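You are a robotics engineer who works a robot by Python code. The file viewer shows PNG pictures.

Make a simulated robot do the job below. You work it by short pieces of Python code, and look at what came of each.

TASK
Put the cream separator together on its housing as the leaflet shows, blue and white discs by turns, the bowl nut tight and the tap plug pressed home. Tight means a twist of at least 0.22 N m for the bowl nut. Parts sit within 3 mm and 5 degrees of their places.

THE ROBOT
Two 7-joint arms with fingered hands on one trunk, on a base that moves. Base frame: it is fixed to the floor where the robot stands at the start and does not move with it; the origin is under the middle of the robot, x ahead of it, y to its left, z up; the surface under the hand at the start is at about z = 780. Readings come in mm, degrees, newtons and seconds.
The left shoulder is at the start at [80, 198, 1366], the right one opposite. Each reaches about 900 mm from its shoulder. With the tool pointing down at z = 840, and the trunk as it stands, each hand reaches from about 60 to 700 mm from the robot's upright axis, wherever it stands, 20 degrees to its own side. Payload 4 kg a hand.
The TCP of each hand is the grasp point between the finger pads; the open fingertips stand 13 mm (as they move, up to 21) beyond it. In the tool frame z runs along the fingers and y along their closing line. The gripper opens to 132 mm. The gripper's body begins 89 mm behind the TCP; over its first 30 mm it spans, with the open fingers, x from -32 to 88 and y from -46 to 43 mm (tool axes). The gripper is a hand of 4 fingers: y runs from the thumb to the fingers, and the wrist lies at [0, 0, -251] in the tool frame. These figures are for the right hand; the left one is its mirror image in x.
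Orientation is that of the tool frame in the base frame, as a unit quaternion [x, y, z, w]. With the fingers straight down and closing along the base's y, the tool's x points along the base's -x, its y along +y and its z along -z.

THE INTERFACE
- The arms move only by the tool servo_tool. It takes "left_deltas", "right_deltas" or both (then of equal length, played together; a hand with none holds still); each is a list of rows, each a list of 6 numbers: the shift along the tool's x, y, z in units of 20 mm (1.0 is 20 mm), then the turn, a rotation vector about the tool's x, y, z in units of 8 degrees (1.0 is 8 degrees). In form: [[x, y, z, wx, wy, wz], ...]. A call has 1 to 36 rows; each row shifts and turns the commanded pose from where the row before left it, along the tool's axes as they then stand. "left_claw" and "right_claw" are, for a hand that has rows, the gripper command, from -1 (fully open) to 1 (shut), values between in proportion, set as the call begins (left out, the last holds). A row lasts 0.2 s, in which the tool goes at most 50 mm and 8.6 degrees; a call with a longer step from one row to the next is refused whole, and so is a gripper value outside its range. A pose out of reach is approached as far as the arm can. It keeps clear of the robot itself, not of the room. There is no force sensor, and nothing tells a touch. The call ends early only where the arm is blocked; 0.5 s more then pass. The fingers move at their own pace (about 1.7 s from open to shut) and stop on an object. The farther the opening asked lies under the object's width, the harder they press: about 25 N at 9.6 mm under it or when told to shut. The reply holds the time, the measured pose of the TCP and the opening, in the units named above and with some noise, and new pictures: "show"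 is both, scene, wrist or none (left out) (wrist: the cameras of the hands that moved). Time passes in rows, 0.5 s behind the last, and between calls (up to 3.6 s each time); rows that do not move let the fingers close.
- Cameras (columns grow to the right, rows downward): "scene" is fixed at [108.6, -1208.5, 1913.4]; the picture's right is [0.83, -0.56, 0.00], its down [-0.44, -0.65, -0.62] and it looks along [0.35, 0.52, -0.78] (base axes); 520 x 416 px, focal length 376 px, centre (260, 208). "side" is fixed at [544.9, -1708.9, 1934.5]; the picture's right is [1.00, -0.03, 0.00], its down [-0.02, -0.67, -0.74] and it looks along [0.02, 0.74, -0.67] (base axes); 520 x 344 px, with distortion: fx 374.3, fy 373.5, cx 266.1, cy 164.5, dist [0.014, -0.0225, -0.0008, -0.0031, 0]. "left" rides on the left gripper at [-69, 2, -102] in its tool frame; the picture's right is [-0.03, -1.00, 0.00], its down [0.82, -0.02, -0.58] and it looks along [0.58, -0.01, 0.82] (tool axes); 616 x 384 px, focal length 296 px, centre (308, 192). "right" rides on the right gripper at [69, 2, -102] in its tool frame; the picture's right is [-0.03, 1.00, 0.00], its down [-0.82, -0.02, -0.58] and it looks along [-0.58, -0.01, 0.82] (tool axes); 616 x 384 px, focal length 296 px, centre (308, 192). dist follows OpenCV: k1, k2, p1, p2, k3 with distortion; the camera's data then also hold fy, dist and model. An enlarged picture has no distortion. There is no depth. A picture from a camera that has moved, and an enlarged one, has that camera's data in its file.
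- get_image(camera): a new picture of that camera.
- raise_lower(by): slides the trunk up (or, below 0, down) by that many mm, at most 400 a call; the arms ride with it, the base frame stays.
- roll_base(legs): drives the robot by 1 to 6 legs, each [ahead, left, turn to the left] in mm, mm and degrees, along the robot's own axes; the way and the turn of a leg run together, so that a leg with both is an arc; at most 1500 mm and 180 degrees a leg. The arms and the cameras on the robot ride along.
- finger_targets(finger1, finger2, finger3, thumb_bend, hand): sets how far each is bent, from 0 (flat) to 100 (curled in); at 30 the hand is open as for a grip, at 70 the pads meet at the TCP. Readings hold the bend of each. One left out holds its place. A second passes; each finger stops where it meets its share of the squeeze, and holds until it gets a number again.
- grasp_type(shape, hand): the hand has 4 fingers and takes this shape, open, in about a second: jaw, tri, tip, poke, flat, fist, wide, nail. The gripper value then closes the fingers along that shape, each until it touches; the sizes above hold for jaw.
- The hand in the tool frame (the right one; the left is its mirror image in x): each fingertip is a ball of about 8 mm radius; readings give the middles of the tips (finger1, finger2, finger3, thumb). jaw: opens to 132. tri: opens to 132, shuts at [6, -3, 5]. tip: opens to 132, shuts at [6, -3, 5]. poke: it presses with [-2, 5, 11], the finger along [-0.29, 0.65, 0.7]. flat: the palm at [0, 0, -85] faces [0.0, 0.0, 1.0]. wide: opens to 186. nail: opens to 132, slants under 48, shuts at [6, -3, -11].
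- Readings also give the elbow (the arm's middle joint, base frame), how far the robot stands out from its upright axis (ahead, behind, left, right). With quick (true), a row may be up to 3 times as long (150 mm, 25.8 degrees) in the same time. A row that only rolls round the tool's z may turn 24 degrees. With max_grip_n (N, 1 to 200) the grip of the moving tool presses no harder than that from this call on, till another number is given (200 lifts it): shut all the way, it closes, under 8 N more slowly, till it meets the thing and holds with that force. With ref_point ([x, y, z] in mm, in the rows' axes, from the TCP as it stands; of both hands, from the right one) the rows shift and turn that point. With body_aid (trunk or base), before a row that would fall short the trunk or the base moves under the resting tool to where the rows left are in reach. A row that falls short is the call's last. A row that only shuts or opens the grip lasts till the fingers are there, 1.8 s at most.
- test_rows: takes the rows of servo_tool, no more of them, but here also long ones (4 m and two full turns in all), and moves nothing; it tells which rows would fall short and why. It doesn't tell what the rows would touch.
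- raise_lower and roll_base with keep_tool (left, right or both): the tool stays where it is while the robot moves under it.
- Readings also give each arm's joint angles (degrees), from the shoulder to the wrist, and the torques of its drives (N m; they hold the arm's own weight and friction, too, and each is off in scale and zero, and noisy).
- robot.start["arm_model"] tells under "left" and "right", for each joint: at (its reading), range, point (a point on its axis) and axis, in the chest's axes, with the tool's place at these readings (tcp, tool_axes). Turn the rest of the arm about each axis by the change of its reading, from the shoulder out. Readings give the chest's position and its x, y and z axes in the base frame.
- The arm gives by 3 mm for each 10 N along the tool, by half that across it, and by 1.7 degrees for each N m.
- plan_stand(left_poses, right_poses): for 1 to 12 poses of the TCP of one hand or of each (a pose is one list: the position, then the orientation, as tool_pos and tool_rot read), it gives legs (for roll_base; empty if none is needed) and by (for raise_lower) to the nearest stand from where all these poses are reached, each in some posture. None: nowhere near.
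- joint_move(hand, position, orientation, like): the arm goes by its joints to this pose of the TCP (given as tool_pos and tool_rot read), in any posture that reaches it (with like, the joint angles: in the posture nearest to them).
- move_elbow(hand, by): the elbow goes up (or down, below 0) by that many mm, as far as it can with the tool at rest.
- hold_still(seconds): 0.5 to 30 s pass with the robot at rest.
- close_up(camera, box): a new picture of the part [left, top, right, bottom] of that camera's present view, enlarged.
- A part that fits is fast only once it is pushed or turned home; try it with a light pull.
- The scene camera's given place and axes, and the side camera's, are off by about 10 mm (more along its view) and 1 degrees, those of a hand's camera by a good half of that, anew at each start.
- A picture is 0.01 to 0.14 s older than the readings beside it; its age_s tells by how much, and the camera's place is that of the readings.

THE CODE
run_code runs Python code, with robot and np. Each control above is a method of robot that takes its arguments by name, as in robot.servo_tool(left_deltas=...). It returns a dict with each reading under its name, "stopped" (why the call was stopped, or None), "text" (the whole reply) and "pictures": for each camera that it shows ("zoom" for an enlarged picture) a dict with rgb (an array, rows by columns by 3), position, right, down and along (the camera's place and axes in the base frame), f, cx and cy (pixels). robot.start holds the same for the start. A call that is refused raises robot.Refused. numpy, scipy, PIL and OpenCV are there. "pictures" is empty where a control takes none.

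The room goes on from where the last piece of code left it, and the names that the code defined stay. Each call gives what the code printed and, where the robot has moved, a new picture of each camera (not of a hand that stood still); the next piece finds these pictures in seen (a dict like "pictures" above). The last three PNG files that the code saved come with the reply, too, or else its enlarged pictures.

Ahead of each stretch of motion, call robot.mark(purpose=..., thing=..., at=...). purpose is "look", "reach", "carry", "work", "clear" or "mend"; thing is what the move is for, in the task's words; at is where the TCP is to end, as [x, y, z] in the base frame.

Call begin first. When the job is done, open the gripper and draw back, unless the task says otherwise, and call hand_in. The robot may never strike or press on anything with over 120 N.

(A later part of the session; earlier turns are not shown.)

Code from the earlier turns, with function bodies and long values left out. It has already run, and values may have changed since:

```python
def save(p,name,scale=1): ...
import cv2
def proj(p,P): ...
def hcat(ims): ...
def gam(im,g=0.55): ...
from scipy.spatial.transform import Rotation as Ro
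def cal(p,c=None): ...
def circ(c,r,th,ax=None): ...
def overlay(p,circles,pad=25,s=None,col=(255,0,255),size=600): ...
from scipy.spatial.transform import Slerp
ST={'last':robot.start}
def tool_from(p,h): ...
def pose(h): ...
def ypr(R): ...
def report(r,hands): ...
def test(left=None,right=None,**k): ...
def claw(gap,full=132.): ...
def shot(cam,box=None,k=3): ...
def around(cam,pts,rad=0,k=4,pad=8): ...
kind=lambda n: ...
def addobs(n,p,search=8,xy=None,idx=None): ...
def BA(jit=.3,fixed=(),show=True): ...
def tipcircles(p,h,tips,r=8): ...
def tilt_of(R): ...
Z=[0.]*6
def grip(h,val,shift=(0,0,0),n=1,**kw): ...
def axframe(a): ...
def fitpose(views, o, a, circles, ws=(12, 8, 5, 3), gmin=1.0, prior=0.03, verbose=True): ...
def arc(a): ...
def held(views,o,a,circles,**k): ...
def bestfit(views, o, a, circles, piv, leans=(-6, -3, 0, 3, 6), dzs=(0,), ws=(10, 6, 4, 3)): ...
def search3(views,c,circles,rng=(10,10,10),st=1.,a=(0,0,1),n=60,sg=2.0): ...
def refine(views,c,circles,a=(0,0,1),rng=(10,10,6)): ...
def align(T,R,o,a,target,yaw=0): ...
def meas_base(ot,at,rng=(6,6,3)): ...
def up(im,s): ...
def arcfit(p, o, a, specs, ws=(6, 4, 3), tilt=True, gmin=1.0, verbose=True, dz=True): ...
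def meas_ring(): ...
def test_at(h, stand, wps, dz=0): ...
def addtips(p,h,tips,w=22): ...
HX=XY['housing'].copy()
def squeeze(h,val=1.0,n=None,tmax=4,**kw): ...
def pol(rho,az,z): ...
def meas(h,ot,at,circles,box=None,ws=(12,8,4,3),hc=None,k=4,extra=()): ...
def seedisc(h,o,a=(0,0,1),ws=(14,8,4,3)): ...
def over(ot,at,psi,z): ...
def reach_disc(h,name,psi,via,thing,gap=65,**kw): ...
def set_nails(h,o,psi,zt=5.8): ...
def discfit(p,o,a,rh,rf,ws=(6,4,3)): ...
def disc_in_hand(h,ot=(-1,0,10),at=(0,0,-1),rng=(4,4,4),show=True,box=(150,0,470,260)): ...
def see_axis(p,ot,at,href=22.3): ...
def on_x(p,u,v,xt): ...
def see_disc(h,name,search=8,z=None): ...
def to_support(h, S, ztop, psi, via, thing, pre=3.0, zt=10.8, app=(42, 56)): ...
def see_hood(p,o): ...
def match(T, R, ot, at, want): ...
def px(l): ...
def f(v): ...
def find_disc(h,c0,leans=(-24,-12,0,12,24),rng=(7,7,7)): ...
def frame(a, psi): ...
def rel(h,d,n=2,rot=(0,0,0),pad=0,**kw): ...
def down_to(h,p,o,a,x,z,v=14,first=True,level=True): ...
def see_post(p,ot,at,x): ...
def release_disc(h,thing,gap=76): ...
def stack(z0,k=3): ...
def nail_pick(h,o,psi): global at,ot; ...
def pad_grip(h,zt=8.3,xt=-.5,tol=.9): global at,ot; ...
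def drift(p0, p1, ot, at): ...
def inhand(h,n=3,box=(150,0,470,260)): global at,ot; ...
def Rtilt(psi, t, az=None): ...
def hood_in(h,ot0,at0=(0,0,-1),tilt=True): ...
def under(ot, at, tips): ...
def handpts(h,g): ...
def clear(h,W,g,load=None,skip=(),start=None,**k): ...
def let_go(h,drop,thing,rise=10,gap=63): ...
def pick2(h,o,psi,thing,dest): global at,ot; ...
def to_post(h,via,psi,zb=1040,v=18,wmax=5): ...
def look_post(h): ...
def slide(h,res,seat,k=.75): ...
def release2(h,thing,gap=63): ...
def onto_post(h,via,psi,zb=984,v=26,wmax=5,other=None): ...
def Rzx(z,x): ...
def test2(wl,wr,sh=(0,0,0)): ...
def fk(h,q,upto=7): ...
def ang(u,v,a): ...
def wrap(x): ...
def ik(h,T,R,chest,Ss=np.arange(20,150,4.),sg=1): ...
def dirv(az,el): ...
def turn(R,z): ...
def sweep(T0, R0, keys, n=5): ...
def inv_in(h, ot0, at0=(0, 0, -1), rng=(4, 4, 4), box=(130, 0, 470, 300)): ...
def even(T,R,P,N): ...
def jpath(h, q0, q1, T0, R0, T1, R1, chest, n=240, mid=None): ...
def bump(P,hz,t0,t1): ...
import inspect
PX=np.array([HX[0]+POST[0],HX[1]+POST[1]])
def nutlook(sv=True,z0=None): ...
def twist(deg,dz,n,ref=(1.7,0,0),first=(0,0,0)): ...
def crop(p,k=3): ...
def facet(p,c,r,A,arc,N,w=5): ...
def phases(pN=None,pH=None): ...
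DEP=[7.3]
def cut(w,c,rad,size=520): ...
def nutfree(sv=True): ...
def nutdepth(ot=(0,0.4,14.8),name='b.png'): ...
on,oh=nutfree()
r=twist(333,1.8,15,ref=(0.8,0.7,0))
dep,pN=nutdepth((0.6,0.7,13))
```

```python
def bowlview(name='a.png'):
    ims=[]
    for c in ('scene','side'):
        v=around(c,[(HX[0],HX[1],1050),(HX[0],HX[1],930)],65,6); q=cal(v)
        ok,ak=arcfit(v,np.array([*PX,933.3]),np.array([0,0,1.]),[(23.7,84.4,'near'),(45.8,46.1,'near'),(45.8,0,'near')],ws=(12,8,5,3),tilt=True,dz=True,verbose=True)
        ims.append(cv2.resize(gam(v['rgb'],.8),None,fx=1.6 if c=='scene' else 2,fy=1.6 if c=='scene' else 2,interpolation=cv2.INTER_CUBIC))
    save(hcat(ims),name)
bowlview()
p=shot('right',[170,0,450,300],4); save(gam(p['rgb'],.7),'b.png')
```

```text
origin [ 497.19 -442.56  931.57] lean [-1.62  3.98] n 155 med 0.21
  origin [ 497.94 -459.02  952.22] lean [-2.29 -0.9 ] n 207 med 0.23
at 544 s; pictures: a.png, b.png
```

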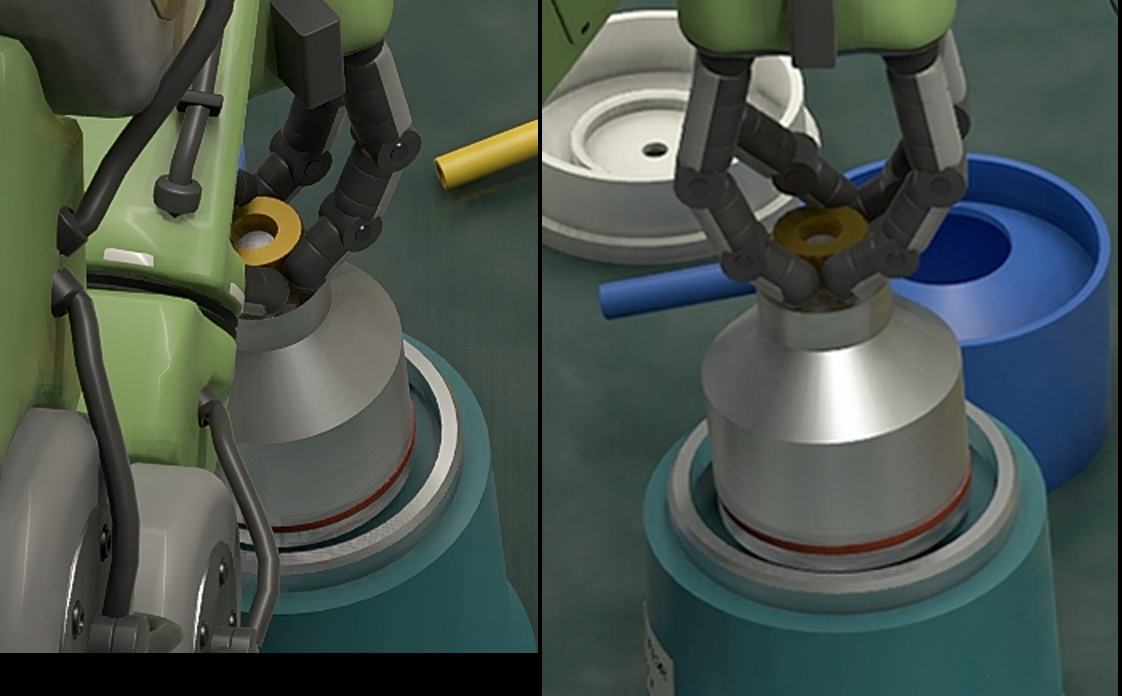

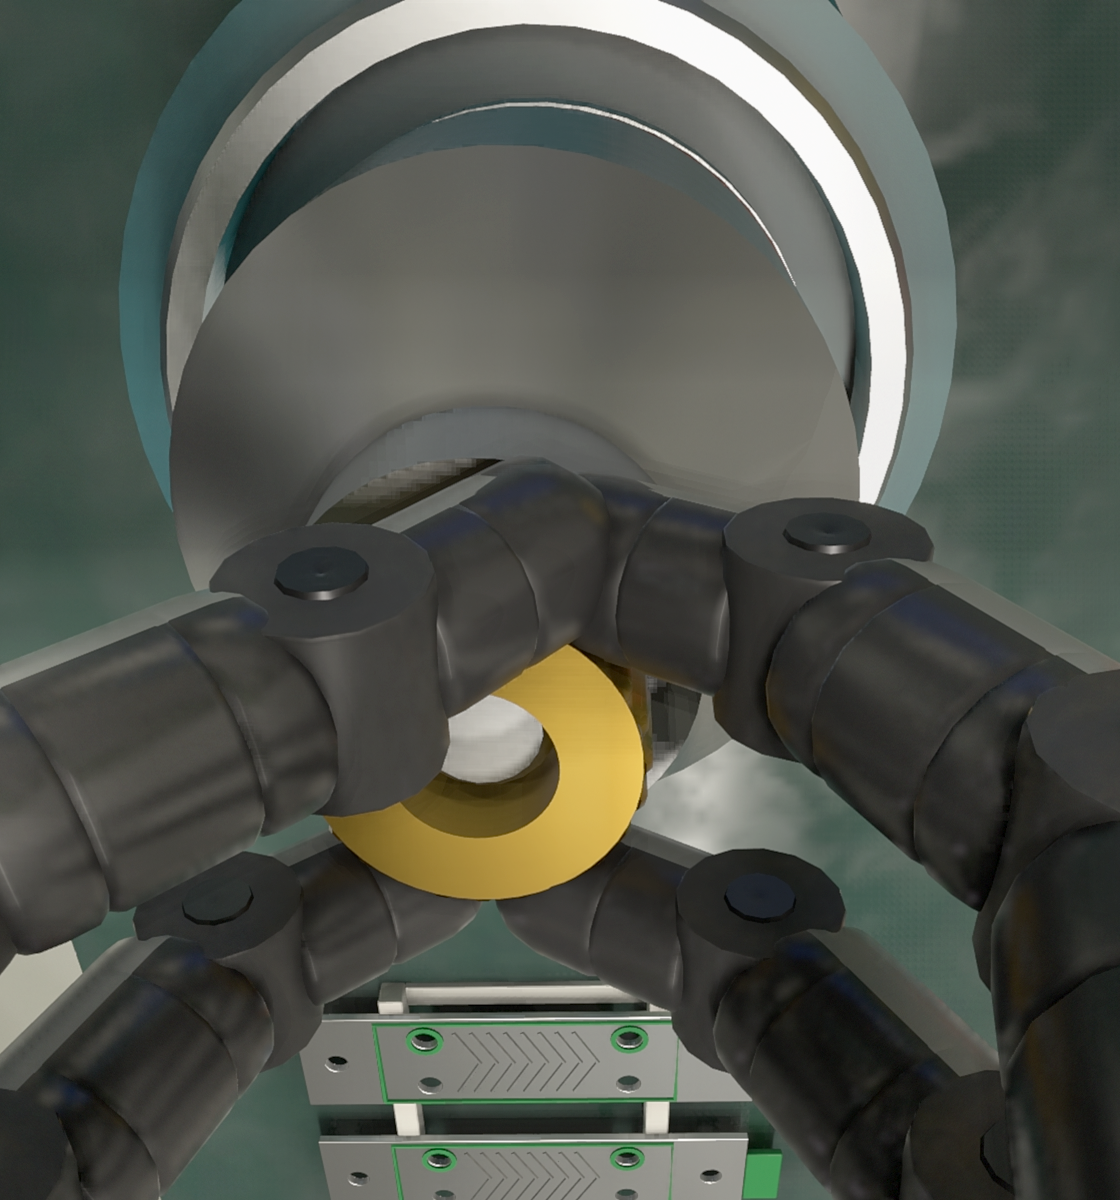

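```python
robot.mark(purpose='mend',thing='bowl nut',at=[497.5,-440,1036])
r=robot.servo_tool(right_deltas=[Z,Z,Z],right_claw=claw(50)); report(r,['right']); print(r['right_joint torques'],r['right_fingertips'])
bowlview('c.png'); on,oh=nutfree(); dep,pN=nutdepth(on)
v=around('side',[(HX[0],HX[1],1040),(HX[0],HX[1],1005)],28,6); w=around('scene',[(HX[0],HX[1],1040),(HX[0],HX[1],1005)],28,6)
save(hcat([up(gam(v['rgb'],.6),4),up(gam(w['rgb'],.6),3)]),'a.png')
```

```text
right t 546.4 pos [ 497.15 -440.5  1034.84] yaw/tx/ty [-91.15, -0.14, 0.14] read [496.4, -440.4, 1035.6] gap 49.1 q [-49, -48, 73, 94, 106, 164, 156] cz 1425.9
[-0.39, 4.11, 10.54, 7.49, 0.2, 0.09, 0.1] [[18.4, 32.7, 5.1], [-17.7, 33.6, 6.4], [-18.2, -33.2, 5.0], [19.0, -32.7, 5.6]]
  origin [ 492.27 -451.27  948.53] lean [-1.09 -0.67] n 162 med 0.28
  origin [ 498.21 -458.33  949.61] lean [-0.19 -1.41] n 210 med 0.23
  nut in tool [ 0.07  0.52 11.8 ] neck in tool [ 1.03  0.16 16.88] nut over neck 5.08
  post top lies 6.8 under nut top -> nut over neck 4.55 score 72.0 nut in tool [ 0.08  0.52 11.81] post phase [0.029, 20.0, 14.1]
at 546 s; pictures: scene, right, side, c.png, b.png, a.png
```

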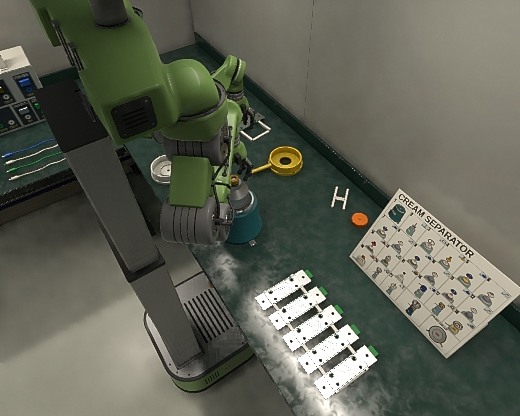

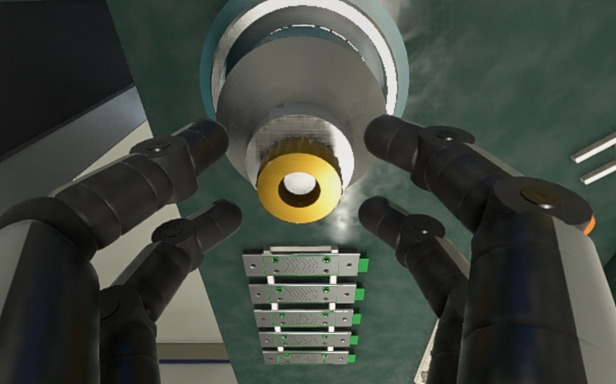

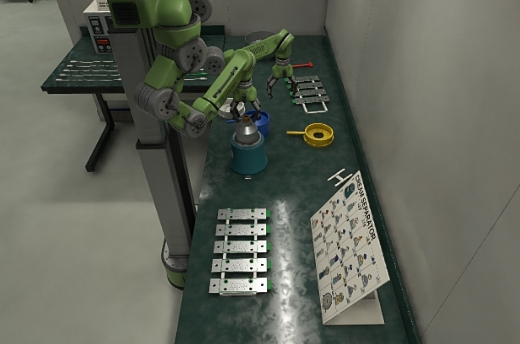

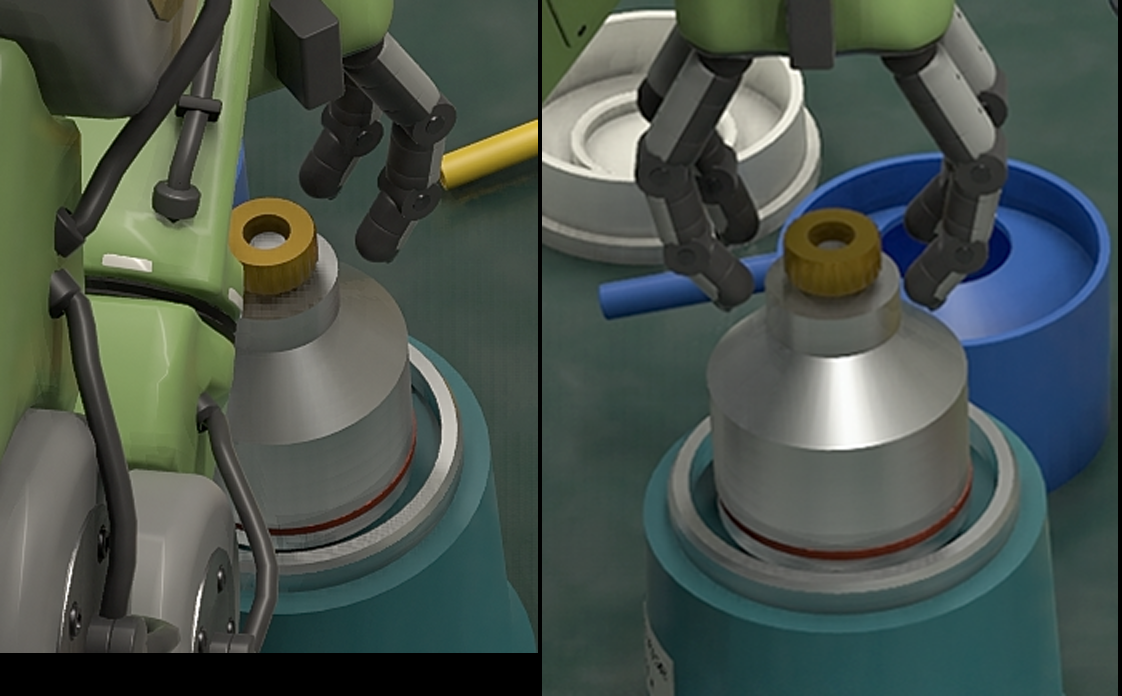

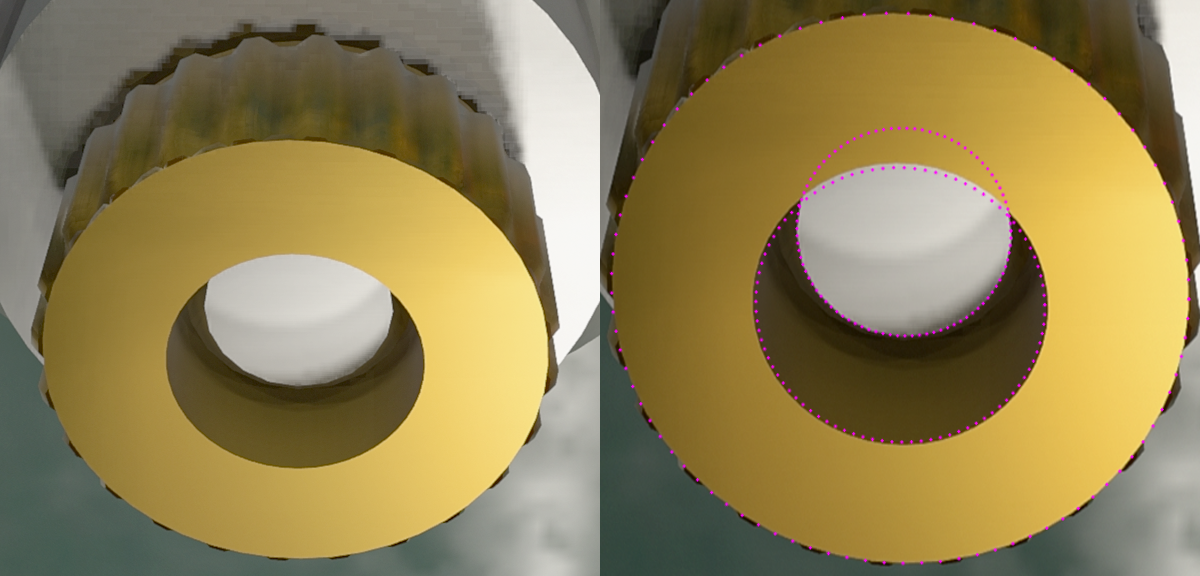

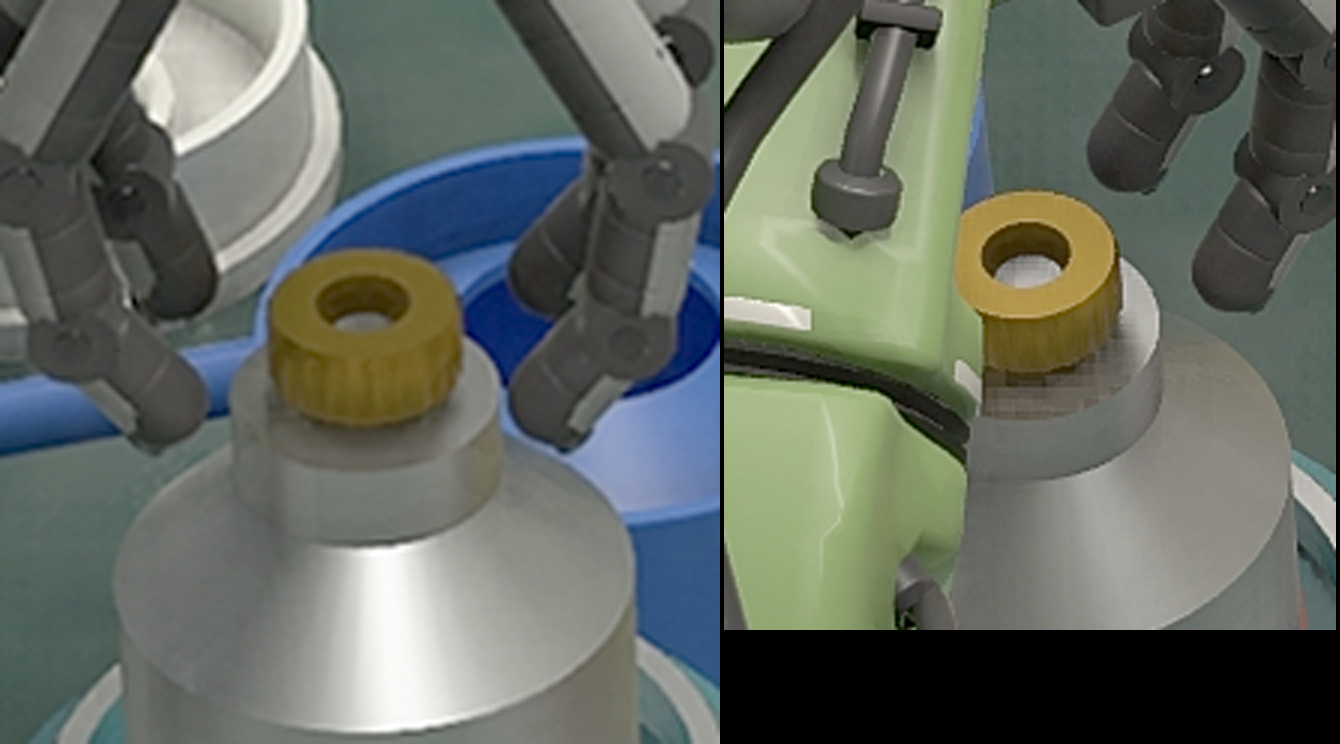

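```python
def orbit(c0,c1,deg,dz,n,ease=False):
    # rows that roll about the nut's axis while its place in the tool goes from c0 to c1
    c0=np.array([c0[0],c0[1],0.]); c1=np.array([c1[0],c1[1],0.]); s=np.linspace(0,1,n+1)
    if ease: 
        w=np.ones(n); w[0]=w[-1]=.5; s=np.r_[0,np.cumsum(w)]/w.sum()
    P=[];Rr=[]
    for t in s:
        Rt=Ro.from_euler('z',deg*t,degrees=True).as_matrix(); P.append(c0-Rt@(c0+(c1-c0)*t)+[0,0,dz*t]); Rr.append(Rt)
    rows=[]
    for i in range(n):
        d=Rr[i].T@(P[i+1]-P[i])/20; rows.append([float(d[0]),float(d[1]),float(d[2]),0.,0.,float(deg*(s[i+1]-s[i])/8)])
    return rows
r1=orbit((0.5,0.4),(18.6,0.2),-324,-1.5,15,True); r2=orbit((18.6,0.2),(18.6,0.2),324,2,18,True)
print(max(abs(x[5]) for x in r1)*8)
print(robot.test_rows(right_deltas=r1)['text'][:400]); print(robot.test_rows(right_deltas=r1+r2)['text'][:400])
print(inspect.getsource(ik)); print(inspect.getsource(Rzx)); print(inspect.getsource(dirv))
save(np.zeros((8,8,3),np.uint8),'z.png')
```

```text
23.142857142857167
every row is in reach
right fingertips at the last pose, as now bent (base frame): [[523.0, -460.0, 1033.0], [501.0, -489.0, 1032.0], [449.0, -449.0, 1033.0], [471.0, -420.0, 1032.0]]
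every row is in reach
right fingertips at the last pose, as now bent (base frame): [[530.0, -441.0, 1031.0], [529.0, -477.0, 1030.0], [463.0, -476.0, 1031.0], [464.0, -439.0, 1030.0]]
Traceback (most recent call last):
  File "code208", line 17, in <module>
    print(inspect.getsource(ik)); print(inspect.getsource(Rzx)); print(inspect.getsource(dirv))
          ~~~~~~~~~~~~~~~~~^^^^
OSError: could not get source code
at 546 s; pictures: scene, side
```

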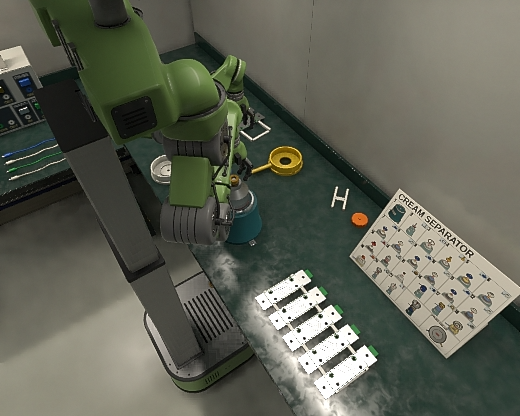

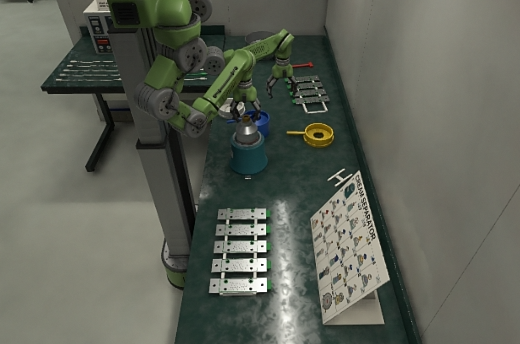

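```python
robot.mark(purpose='reach',thing='bowl nut',at=[489,-457,1036.5])
try:
    r=robot.servo_tool(right_deltas=r1); report(r,['right'])
except robot.Refused as e: print('REF',e)
def nutfree(sv=True):
    p=shot('right',[170,0,450,260],4); T,R=p['tool']
    oh,ah=arcfit(p,np.array([*PX,933.3]),np.array([0,0,1.]),[(23.7,84.4,'all')],ws=(24,12,8,5,3),tilt=False,gmin=.5,verbose=False,dz=False); g=ST['geo']
    o,a=arcfit(p,np.array([*oh[:2],1017.7+DEP[0]-2.25]),np.array([0,0,1.]),[(8.3,14.35,'all'),(16.15,14.35,'all')],ws=(20,10,5,3),tilt=False,verbose=False,gmin=.4,dz=False); g=g+ST['geo']
    print('  nut in tool',R.T@(o-T),'neck in tool',R.T@(oh+[0,0,84.4]-T))
    if sv: save(overlay(p,g,pad=130,size=800),'a.png')
    return R.T@(o-T),R.T@(oh+[0,0,84.4]-T)
def nutdepth(ot=(0,0.4,14.8),name='b.png'):
    b_=robot.get_image(camera='right')['pictures']['right']; b_['cam']='right'; T,R=tool_from(b_,'right'); u,v=proj(cal(b_),(T+R@np.array(ot,float)+[0,0,14.35])[None])[0]
    p=shot('right',[u-50,v-50,u+50,v+46],6); T,R=p['tool']
    o,a=arcfit(p,T+R@np.array(ot,float),np.array([0,0,1.]),[(8.3,14.35,'all'),(16.15,14.35,'all')],ws=(30,14,8,4),tilt=False,dz=False,verbose=False,gmin=.4)
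    o,a=arcfit(p,o,a,[(8.3,14.35,'all')],ws=(8,4),tilt=False,dz=False,verbose=False,gmin=.3); g=ST['geo']
    q=cal(p); best=[]
    im=cv2.GaussianBlur(p['rgb'].astype(np.float32),(0,0),1.2)
    A=np.eye(3); d=(q['position']-o); a0=np.arctan2(d[1],d[0]); th=a0+np.pi+np.linspace(-.7,.7,40)
    for dep in np.arange(0,10,.05):
        c=o+a*(14.35-dep); u1=proj(q,circ(c,6.1,th,A)); u2=proj(q,circ(c,6.5,th,A))
        s=lambda u: cv2.remap(im,(u[:,0]-.5).astype(np.float32)[None],(u[:,1]-.5).astype(np.float32)[None],cv2.INTER_LINEAR)[0]
        best.append((float((s(u1)-s(u2))[:,2].mean()),dep))
    dep=max(best)[1]; DEP[0]=dep
    try: f=facet(p,o+[0,0,14.35-dep],6.3,A,(np.degrees(a0)+95,np.degrees(a0)+265),[20],8)
    except Exception as e: f=None
    print('  post top lies',round(dep,2),'under nut top -> nut over neck',round(12.1-14.35+dep,2),'score',round(max(best)[0],1),'nut in tool',R.T@(o-T),'post phase',f and [float(x) for x in f[0][0]])
    save(np.hstack([gam(p['rgb'],.6),cv2.resize(overlay(p,g+[(*(o+a*(14.35-dep)),6.3,A)],pad=40),p['rgb'].shape[1::-1])]),name); return dep,p
on,oh=nutfree(); dep,pN=nutdepth(on)
```

```text
REF row 4 steps farther than a row can; nothing moved
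  nut in tool [ 0.01  0.51 11.95] neck in tool [-0.52  0.02 17.14]
  post top lies 6.75 under nut top -> nut over neck 4.5 score 70.8 nut in tool [ 0.01  0.51 11.96] post phase [0.03, 20.0, 13.7]
at 546 s; pictures: scene, side, a.png, b.png
```

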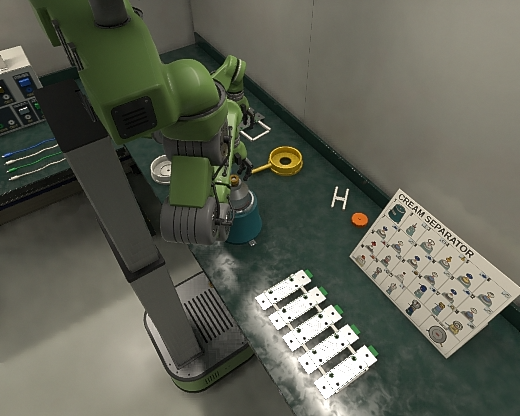

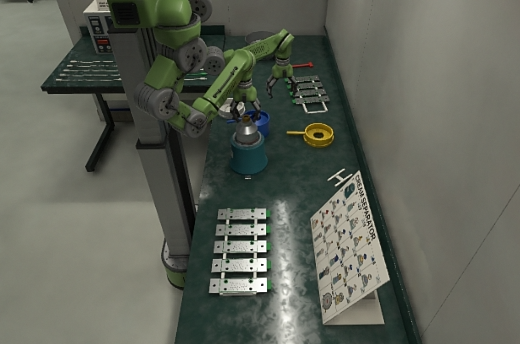

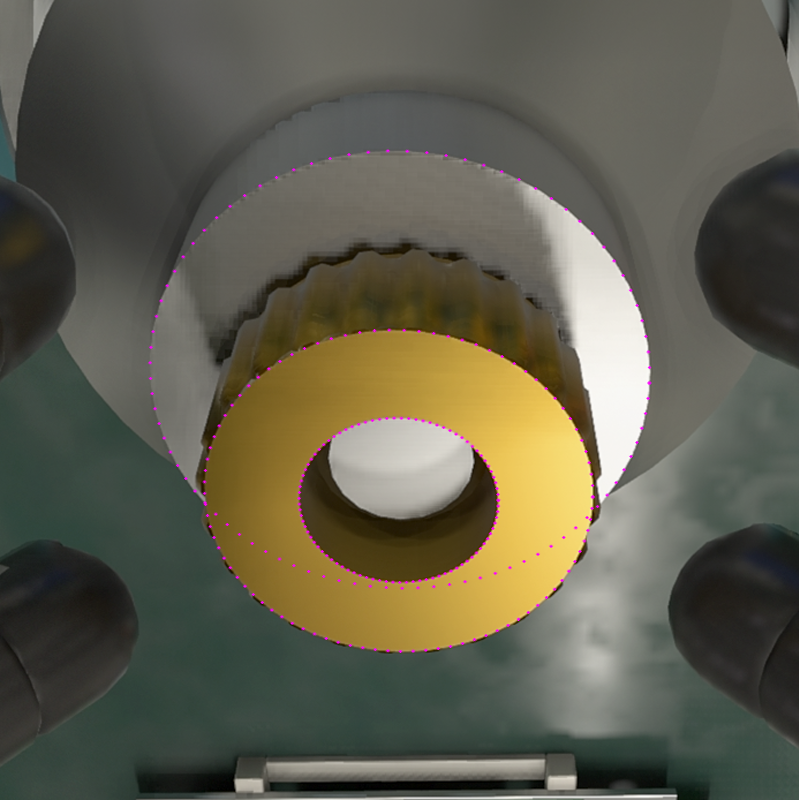

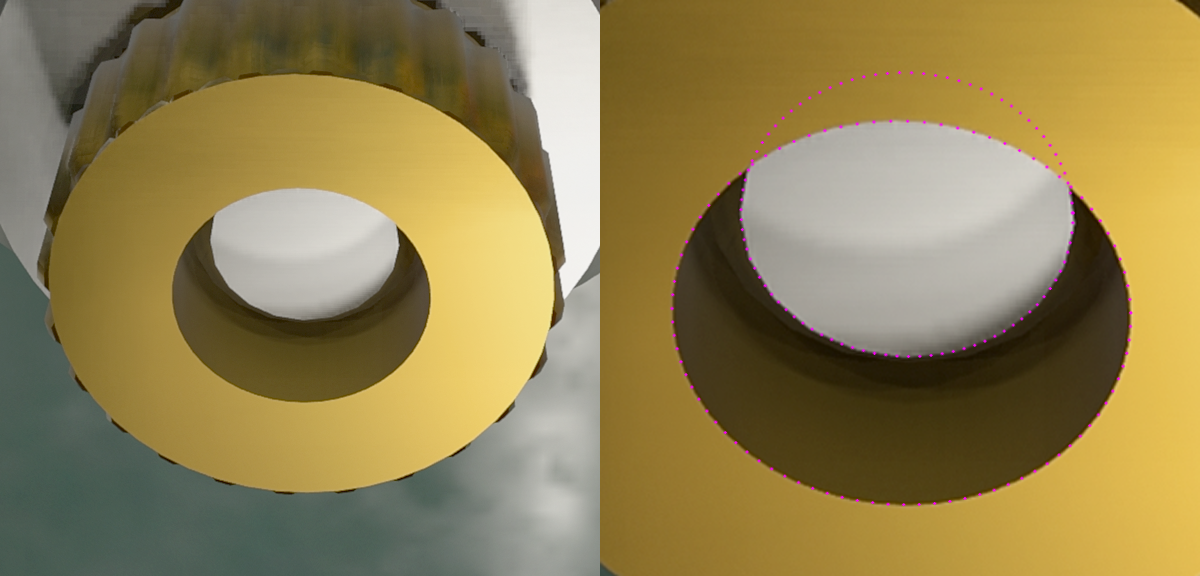

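```python
r1=orbit((0.3,0.3),(0.3,0.3),-292,-1.2,13)+orbit((0.3,0.3),(18.6,0.2),-32,-0.3,4)
r=robot.servo_tool(right_deltas=r1); report(r,['right'])
on,oh=nutfree(); dep,pN=nutdepth(on)
```

```text
right t 550.4 pos [ 485.76 -454.95 1036.02] yaw/tx/ty [-127.12, -0.0, 0.09] read [486.4, -455.9, 1037.5] gap 49.1 q [-49, -66, 90, 88, 120, 147, -154] cz 1412.0
  nut in tool [18.87 -0.16 14.37] neck in tool [18.17 -0.54 19.63]
  post top lies 6.8 under nut top -> nut over neck 4.55 score 34.7 nut in tool [18.86 -0.15 14.37] post phase [0.03, 20.0, 13.8]
at 550 s; pictures: scene, right, side, a.png, b.png
```

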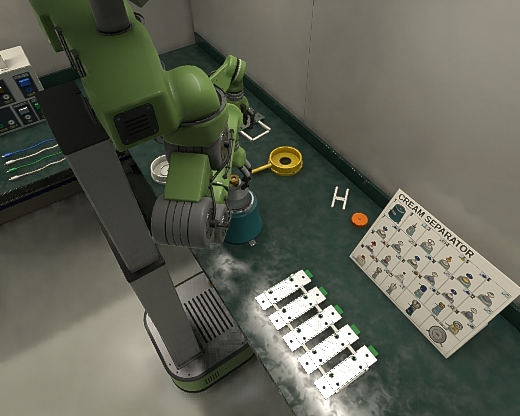

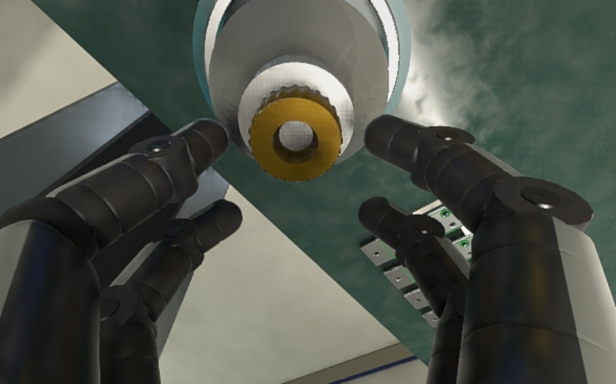

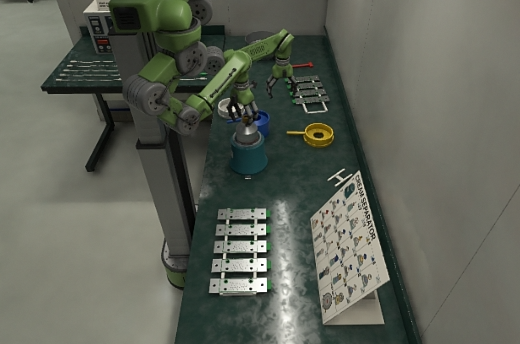

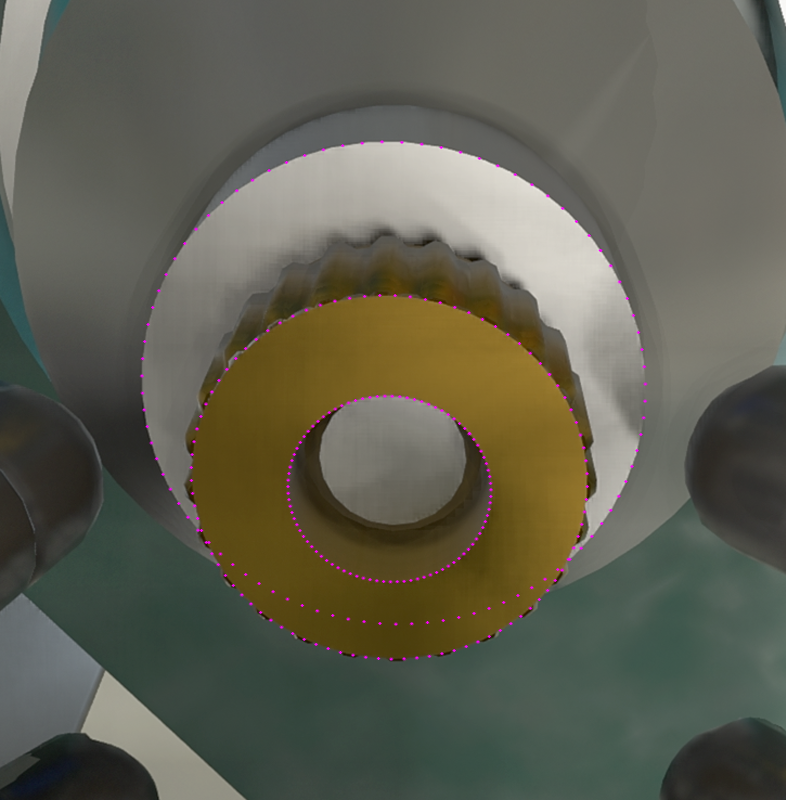

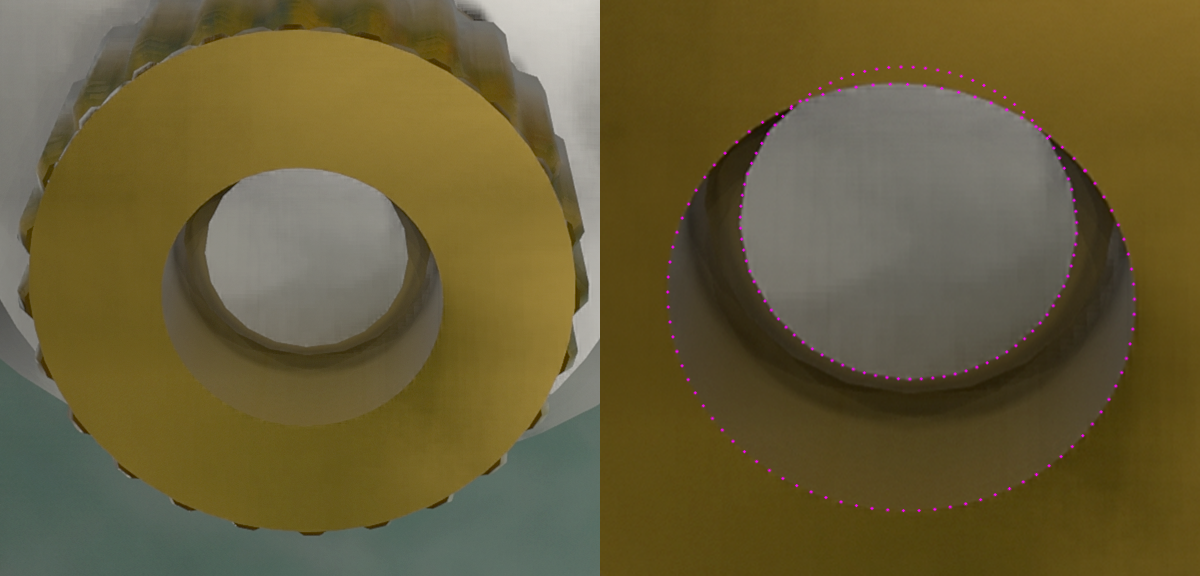

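```python
r=squeeze('right',1.0)
robot.mark(purpose='work',thing='bowl nut',at=[497.5,-441.1,1034])
C=(18.9,-0.1)
def tw(deg,dz,n=None,first=None,ease=True):
    n=n or int(np.ceil(abs(deg)/8.3))+(1 if ease else 0)
    rows=orbit(C,C,deg,dz,n,ease)
    if first is not None: rows=[[first[0]/20,first[1]/20,first[2]/20,0,0,0]]+rows
    r=robot.servo_tool(right_deltas=rows); report(r,['right']); print('  torques',r['right_joint torques'],'tips',r['right_fingertips'],r["right joints allow a turn about the tool's z of"]); return r
r=tw(45,0.5,first=(0,0,2.0))
dep,pN=nutdepth((18.9,-0.1,13.5))
```

```text
t 551.7 gap 26.7 [[18.4, 24.4, 5.5], [-17.6, 13.7, 5.4], [-17.7, -18.1, 4.9], [18.9, -23.3, 5.1]]
right t 551.7 pos [ 485.83 -454.76 1036.13] yaw/tx/ty [-127.23, -0.02, 0.1] read [486.4, -455.7, 1037.6] gap 26.7 q [-49, -66, 91, 88, 120, 147, -154] cz 1411.8
right t 553.7 pos [ 479.03 -442.5  1034.77] yaw/tx/ty [-171.91, 0.01, 0.07] read [478.9, -443.4, 1034.7] gap 21.1 q [-52, -57, 82, 92, 110, 159, -116] cz 1411.4
  torques [-0.73, 2.47, 10.04, 6.95, -0.12, 0.11, 0.15] tips [[18.2, 22.1, 4.6], [-18.2, 3.2, 2.8], [-17.7, -5.3, 3.6], [19.4, -21.5, 3.5]] [290.0, -60.0]
  post top lies 6.7 under nut top -> nut over neck 4.45 score 61.7 nut in tool [18.86  0.51 11.59] post phase [0.031, 20.0, 5.2]
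at 554 s; pictures: scene, right, side, b.png
```

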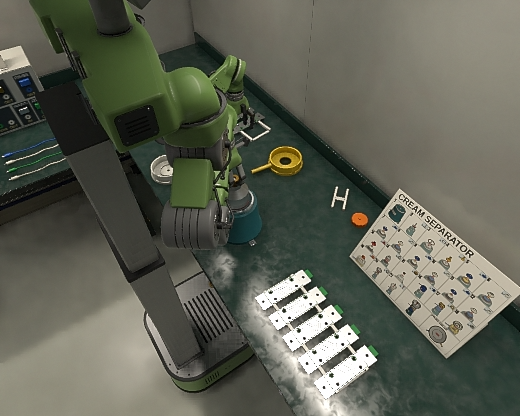

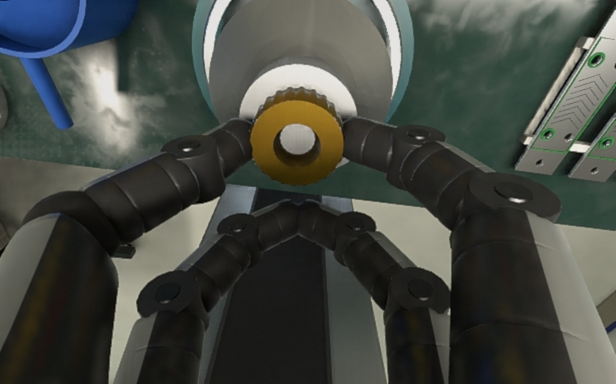

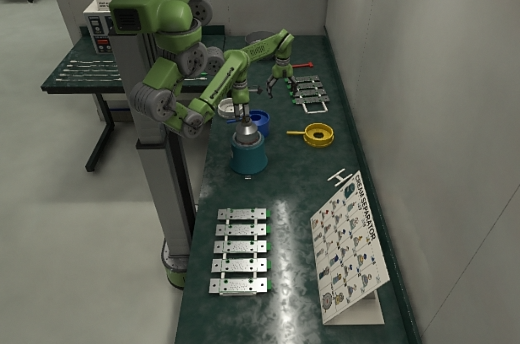

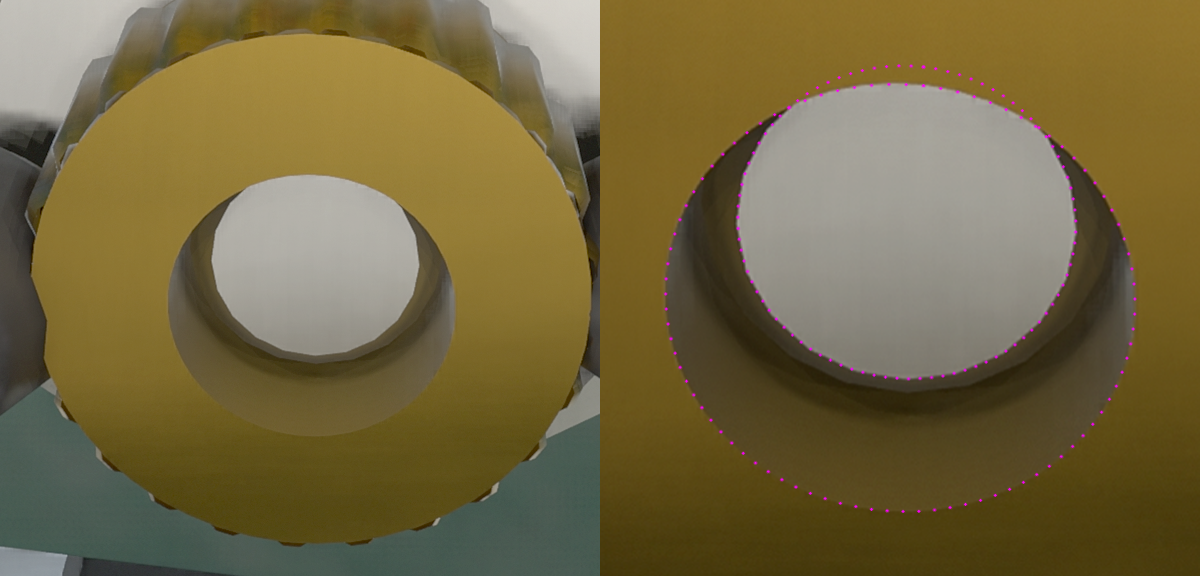

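```python
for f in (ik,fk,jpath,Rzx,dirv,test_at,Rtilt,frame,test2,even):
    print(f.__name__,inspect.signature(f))
L=ST['last']; ch=np.array(L['chest position']); print(ch,L['left_joint angles'],L['left_elbow'],L['right_elbow'],L['stands out'])
def Rside(az,dn,camdown=True,h='left'):
    z=np.array([np.cos(np.radians(az))*np.cos(np.radians(dn)),np.sin(np.radians(az))*np.cos(np.radians(dn)),-np.sin(np.radians(dn))])
    upv=np.array([0,0,1.])-z*z[2]; upv/=np.linalg.norm(upv)
    x=upv if (camdown==(h=='left')) else -upv
    return np.stack([x,np.cross(z,x),z],1)
for bx in (0,-60,-120):
  for cd in (True,False):
    for dn in (0,15,30):
        out=[]
        for az in (-30,-50,-70,-90,-110,-130,-150):
            Rr=Rside(az,dn,cd); Tt=np.array([*PX,962])-Rr[:,2]*5
            m=ik('left',Tt,Rr,ch+[bx,0,0]); out.append('%d:%s'%(az,'-' if m is None else int(m[0])))
        print(bx,'camdown' if cd else 'camup',dn,' '.join(out))
save(np.zeros((8,8,3),np.uint8),'z.png')
```

```text
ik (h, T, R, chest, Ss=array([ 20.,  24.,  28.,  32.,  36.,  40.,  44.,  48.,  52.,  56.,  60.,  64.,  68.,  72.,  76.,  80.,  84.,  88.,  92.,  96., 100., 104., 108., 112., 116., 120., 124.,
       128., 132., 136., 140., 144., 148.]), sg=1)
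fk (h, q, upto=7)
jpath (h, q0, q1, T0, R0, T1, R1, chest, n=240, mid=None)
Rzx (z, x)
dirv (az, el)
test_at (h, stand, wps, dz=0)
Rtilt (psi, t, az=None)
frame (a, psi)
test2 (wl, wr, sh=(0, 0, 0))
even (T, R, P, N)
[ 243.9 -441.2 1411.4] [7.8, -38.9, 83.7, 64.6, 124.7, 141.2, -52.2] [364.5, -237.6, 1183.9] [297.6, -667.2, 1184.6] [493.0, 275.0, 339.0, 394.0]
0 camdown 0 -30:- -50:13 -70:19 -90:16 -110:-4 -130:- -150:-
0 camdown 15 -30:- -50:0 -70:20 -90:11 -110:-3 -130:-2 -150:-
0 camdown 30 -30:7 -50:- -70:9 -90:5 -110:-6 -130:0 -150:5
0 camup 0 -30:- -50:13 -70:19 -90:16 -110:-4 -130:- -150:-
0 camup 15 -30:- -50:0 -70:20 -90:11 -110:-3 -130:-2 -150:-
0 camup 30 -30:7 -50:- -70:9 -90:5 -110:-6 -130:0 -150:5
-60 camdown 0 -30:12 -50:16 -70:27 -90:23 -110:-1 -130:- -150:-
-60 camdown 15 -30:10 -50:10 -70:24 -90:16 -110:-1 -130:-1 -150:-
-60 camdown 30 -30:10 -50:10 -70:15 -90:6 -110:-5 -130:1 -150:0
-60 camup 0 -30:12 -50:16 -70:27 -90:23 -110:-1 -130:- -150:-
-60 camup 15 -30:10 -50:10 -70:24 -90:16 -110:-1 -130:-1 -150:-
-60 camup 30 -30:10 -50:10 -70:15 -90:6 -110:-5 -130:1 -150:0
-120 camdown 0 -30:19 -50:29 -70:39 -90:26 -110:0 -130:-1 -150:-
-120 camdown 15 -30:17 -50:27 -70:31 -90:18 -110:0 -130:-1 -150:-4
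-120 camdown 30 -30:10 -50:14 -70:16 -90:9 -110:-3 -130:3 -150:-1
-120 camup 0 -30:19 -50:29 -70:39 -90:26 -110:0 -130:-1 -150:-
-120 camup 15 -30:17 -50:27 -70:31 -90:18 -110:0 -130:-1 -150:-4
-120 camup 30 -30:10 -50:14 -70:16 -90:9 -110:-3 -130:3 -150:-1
at 554 s; pictures: z.png
```

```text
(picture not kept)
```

```python
Tl,Rl=pose('left'); print(Tl,ypr(Rl))
for az,dn in ((-75,12),(-80,15),(-70,15),(-85,10)):
    Rs=Rside(az,dn); Tg=np.array([*PX,960.2])-Rs[:,2]*5
    m=ik('left',Tg,Rs,ch); print(az,dn,m[0],np.round(m[1]),m[2])
    Rm=Slerp([0,1],Ro.from_matrix([Rl,Rs]))(.65).as_matrix()
    W=[(np.array([570,-280,1005.]),Rm,40,60),(Tg-Rs[:,2]*85,Rs,30)]
    print(test(left=W+[(Tg,Rs,20)]))
save(np.zeros((8,8,3),np.uint8),'z.png')
```

```text
[ 660.85 -199.89 1000.55] (np.float64(100.1077500041265), np.float64(-0.2404805081030509), np.float64(0.33154614442050195))
-75 12 23.31619626039148 [  21.  -40.    7.  109. -141.  114.  -52.] 1121.5463314041112
16 rows: left hand would fall short: row 8, 9, 10, 11, 13, 14, 15, 16 (row 8: the arm would meet the robot's body; short by 27.0 mm and 7.0 degrees; the last pose is in reach with the trunk moved by -400.0 mm; with body_aid the robot looks for a place from which the rows are in reach)
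False
-80 15 18.04346116427817 [  19.  -38.    8.  109. -146.  118.  -51.] 1114.2497108497937
16 rows: left hand would fall short: row 7, 8, 9, 10, 13, 14, 15, 16 (row 7: the arm would meet the robot's body; short by 10.0 mm and 4.0 degrees; the last pose is in reach with the trunk moved by -400.0 mm; with body_aid the robot looks for a place from which the rows are in reach)
False
-70 15 22.331635989937283 [  20.  -44.    6.  114. -138.  105.  -46.] 1134.5786141010103
16 rows: left hand would fall short: row 9, 10, 11, 12, 13, 14, 15, 16 (row 9: joint 5, 6 at its end (1 is at the shoulder); short by 21.0 mm and 4.0 degrees; the last pose is in reach with the trunk moved by -600.0 mm; with body_aid the robot looks for a place from which the rows are in reach)
False
-85 10 16.518484466240892 [  19.  -41.   23.   93. -147.  126.  -61.] 1112.7748720374989
16 rows: left hand would fall short: row 7, 8, 9, 10, 11, 15, 16 (row 7: the arm would meet the robot's body; short by 15.0 mm and 6.0 degrees; the last pose is in reach with the trunk moved by -400.0 mm; with body_aid the robot looks for a place from which the rows are in reach)
False
at 554 s; pictures: scene, side, z.png
```

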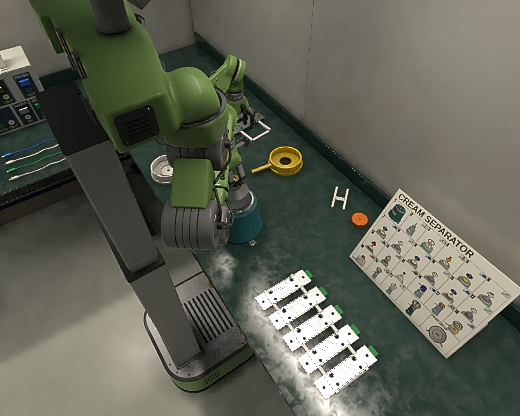

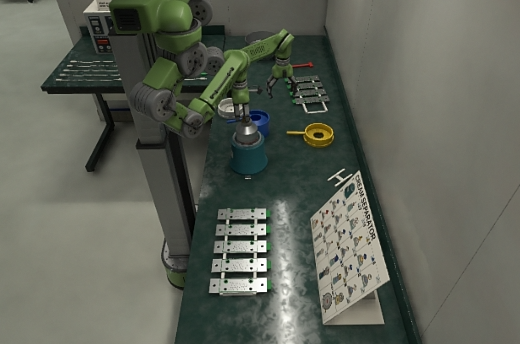

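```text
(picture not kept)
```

```python
for bx,by in ((100,-441),(30,-441),(60,-520),(0,-500),(60,-600)):
    c_=np.array([bx-1,by,1411.])
    print('stand',bx,by,'rho R',int(np.hypot(PX[0]-bx-79,PX[1]-by+198)),'L',int(np.hypot(PX[0]-bx-79,PX[1]-by-198)))
    for dn in (10,20):
        out=[]
        for az in (15,0,-15,-30,-45,-60):
            Rr=Rside(az,dn); Tt=np.array([*PX,960])-Rr[:,2]*5
            m=ik('left',Tt,Rr,c_); out.append('%d:%s'%(az,'-' if m is None else '%d%s'%(m[0],[int(x) for x in m[1]])))
        print('  ',dn,' '.join(out).replace(', ',','))
save(np.zeros((8,8,3),np.uint8),'z.png')
```

```text
stand 100 -441 rho R 374 L 375
   10 15:33[-73,-31,44,62,66,104,160] 0:36[-70,-28,15,93,73,82,163] -15:25[-59,-40,19,96,76,50,176] -30:20[-35,-31,-5,113,50,7,-143] -45:27[-8,-38,14,100,-99,42,-20] -60:35[5,-28,9,98,-117,76,-27]
   20 15:35[-71,-25,28,85,77,103,148] 0:36[-67,-29,15,102,87,81,150] -15:24[-56,-41,19,105,100,49,153] -30:10[-34,-50,29,101,153,12,111] -45:26[-10,-39,14,108,-127,42,7] -60:31[2,-28,9,107,-132,75,-13]
stand 30 -441 rho R 435 L 436
   10 15:46[-60,-18,28,70,71,88,161] 0:38[-54,-27,23,83,78,63,167] -15:37[-41,-28,11,97,84,30,174] -30:30[-22,-26,4,102,-93,8,-1] -45:37[-5,-28,17,91,-105,45,-15] -60:41[4,-24,26,77,-117,74,-26]
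   20 15:45[-58,-20,29,79,84,87,150] 0:37[-52,-28,24,91,96,63,150] -15:36[-40,-29,13,104,118,35,138] -30:12[-23,-50,49,80,-151,14,52] -45:32[-7,-29,18,99,-131,47,9] -60:31[2,-26,27,86,-132,74,-12]
stand 60 -520 rho R 452 L 377
   10 15:37[-57,-28,18,90,72,84,162] 0:25[-47,-40,23,93,76,54,175] -15:27[-24,-34,1,109,65,11,-159] -30:27[2,-38,13,101,-96,37,-19] -45:33[17,-27,7,100,-116,72,-26] -60:35[22,-26,25,80,-128,97,-38]
   20 15:36[-54,-29,18,99,86,83,150] 0:24[-44,-41,23,102,98,53,154] -15:19[-23,-36,4,116,144,19,117] -30:26[0,-39,14,109,-128,37,11] -45:32[14,-28,7,108,-131,71,-10] -60:26[20,-36,44,76,-137,94,-30]
stand 0 -500 rho R 491 L 440
   10 15:41[-48,-24,27,76,75,74,165] 0:37[-39,-28,18,90,82,45,171] -15:33[-22,-27,7,99,89,8,177] -30:37[-3,-28,13,95,-100,29,-9] -45:38[9,-27,24,82,-112,62,-21] -60:40[14,-25,44,56,-121,86,-36]
   20 15:40[-46,-25,28,85,90,74,150] 0:36[-37,-29,20,97,106,47,146] -15:16[-22,-49,50,79,142,14,121] -30:26[-5,-29,15,102,-137,35,24] -45:33[6,-28,25,90,-130,62,-4] -60:31[12,-33,58,54,-132,83,-27]
stand 60 -600 rho R 505 L 360
   10 15:25[-41,-40,21,95,75,64,172] 0:17[-19,-48,24,96,64,24,-161] -15:16[12,-49,26,94,-85,31,-27] -30:25[31,-40,25,91,-113,70,-29] -45:35[37,-28,21,87,-128,96,-37] -60:24[37,-34,67,35,-139,113,-60]
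   20 15:24[-38,-41,20,104,93,62,155] 0:16[-18,-49,24,105,116,23,146] -15:15[9,-50,26,103,-123,30,11] -30:24[27,-41,24,101,-128,67,-12] -45:26[34,-39,40,83,-137,93,-29] -60:18[34,-40,70,46,-145,109,-49]
at 554 s; pictures: z.png
```

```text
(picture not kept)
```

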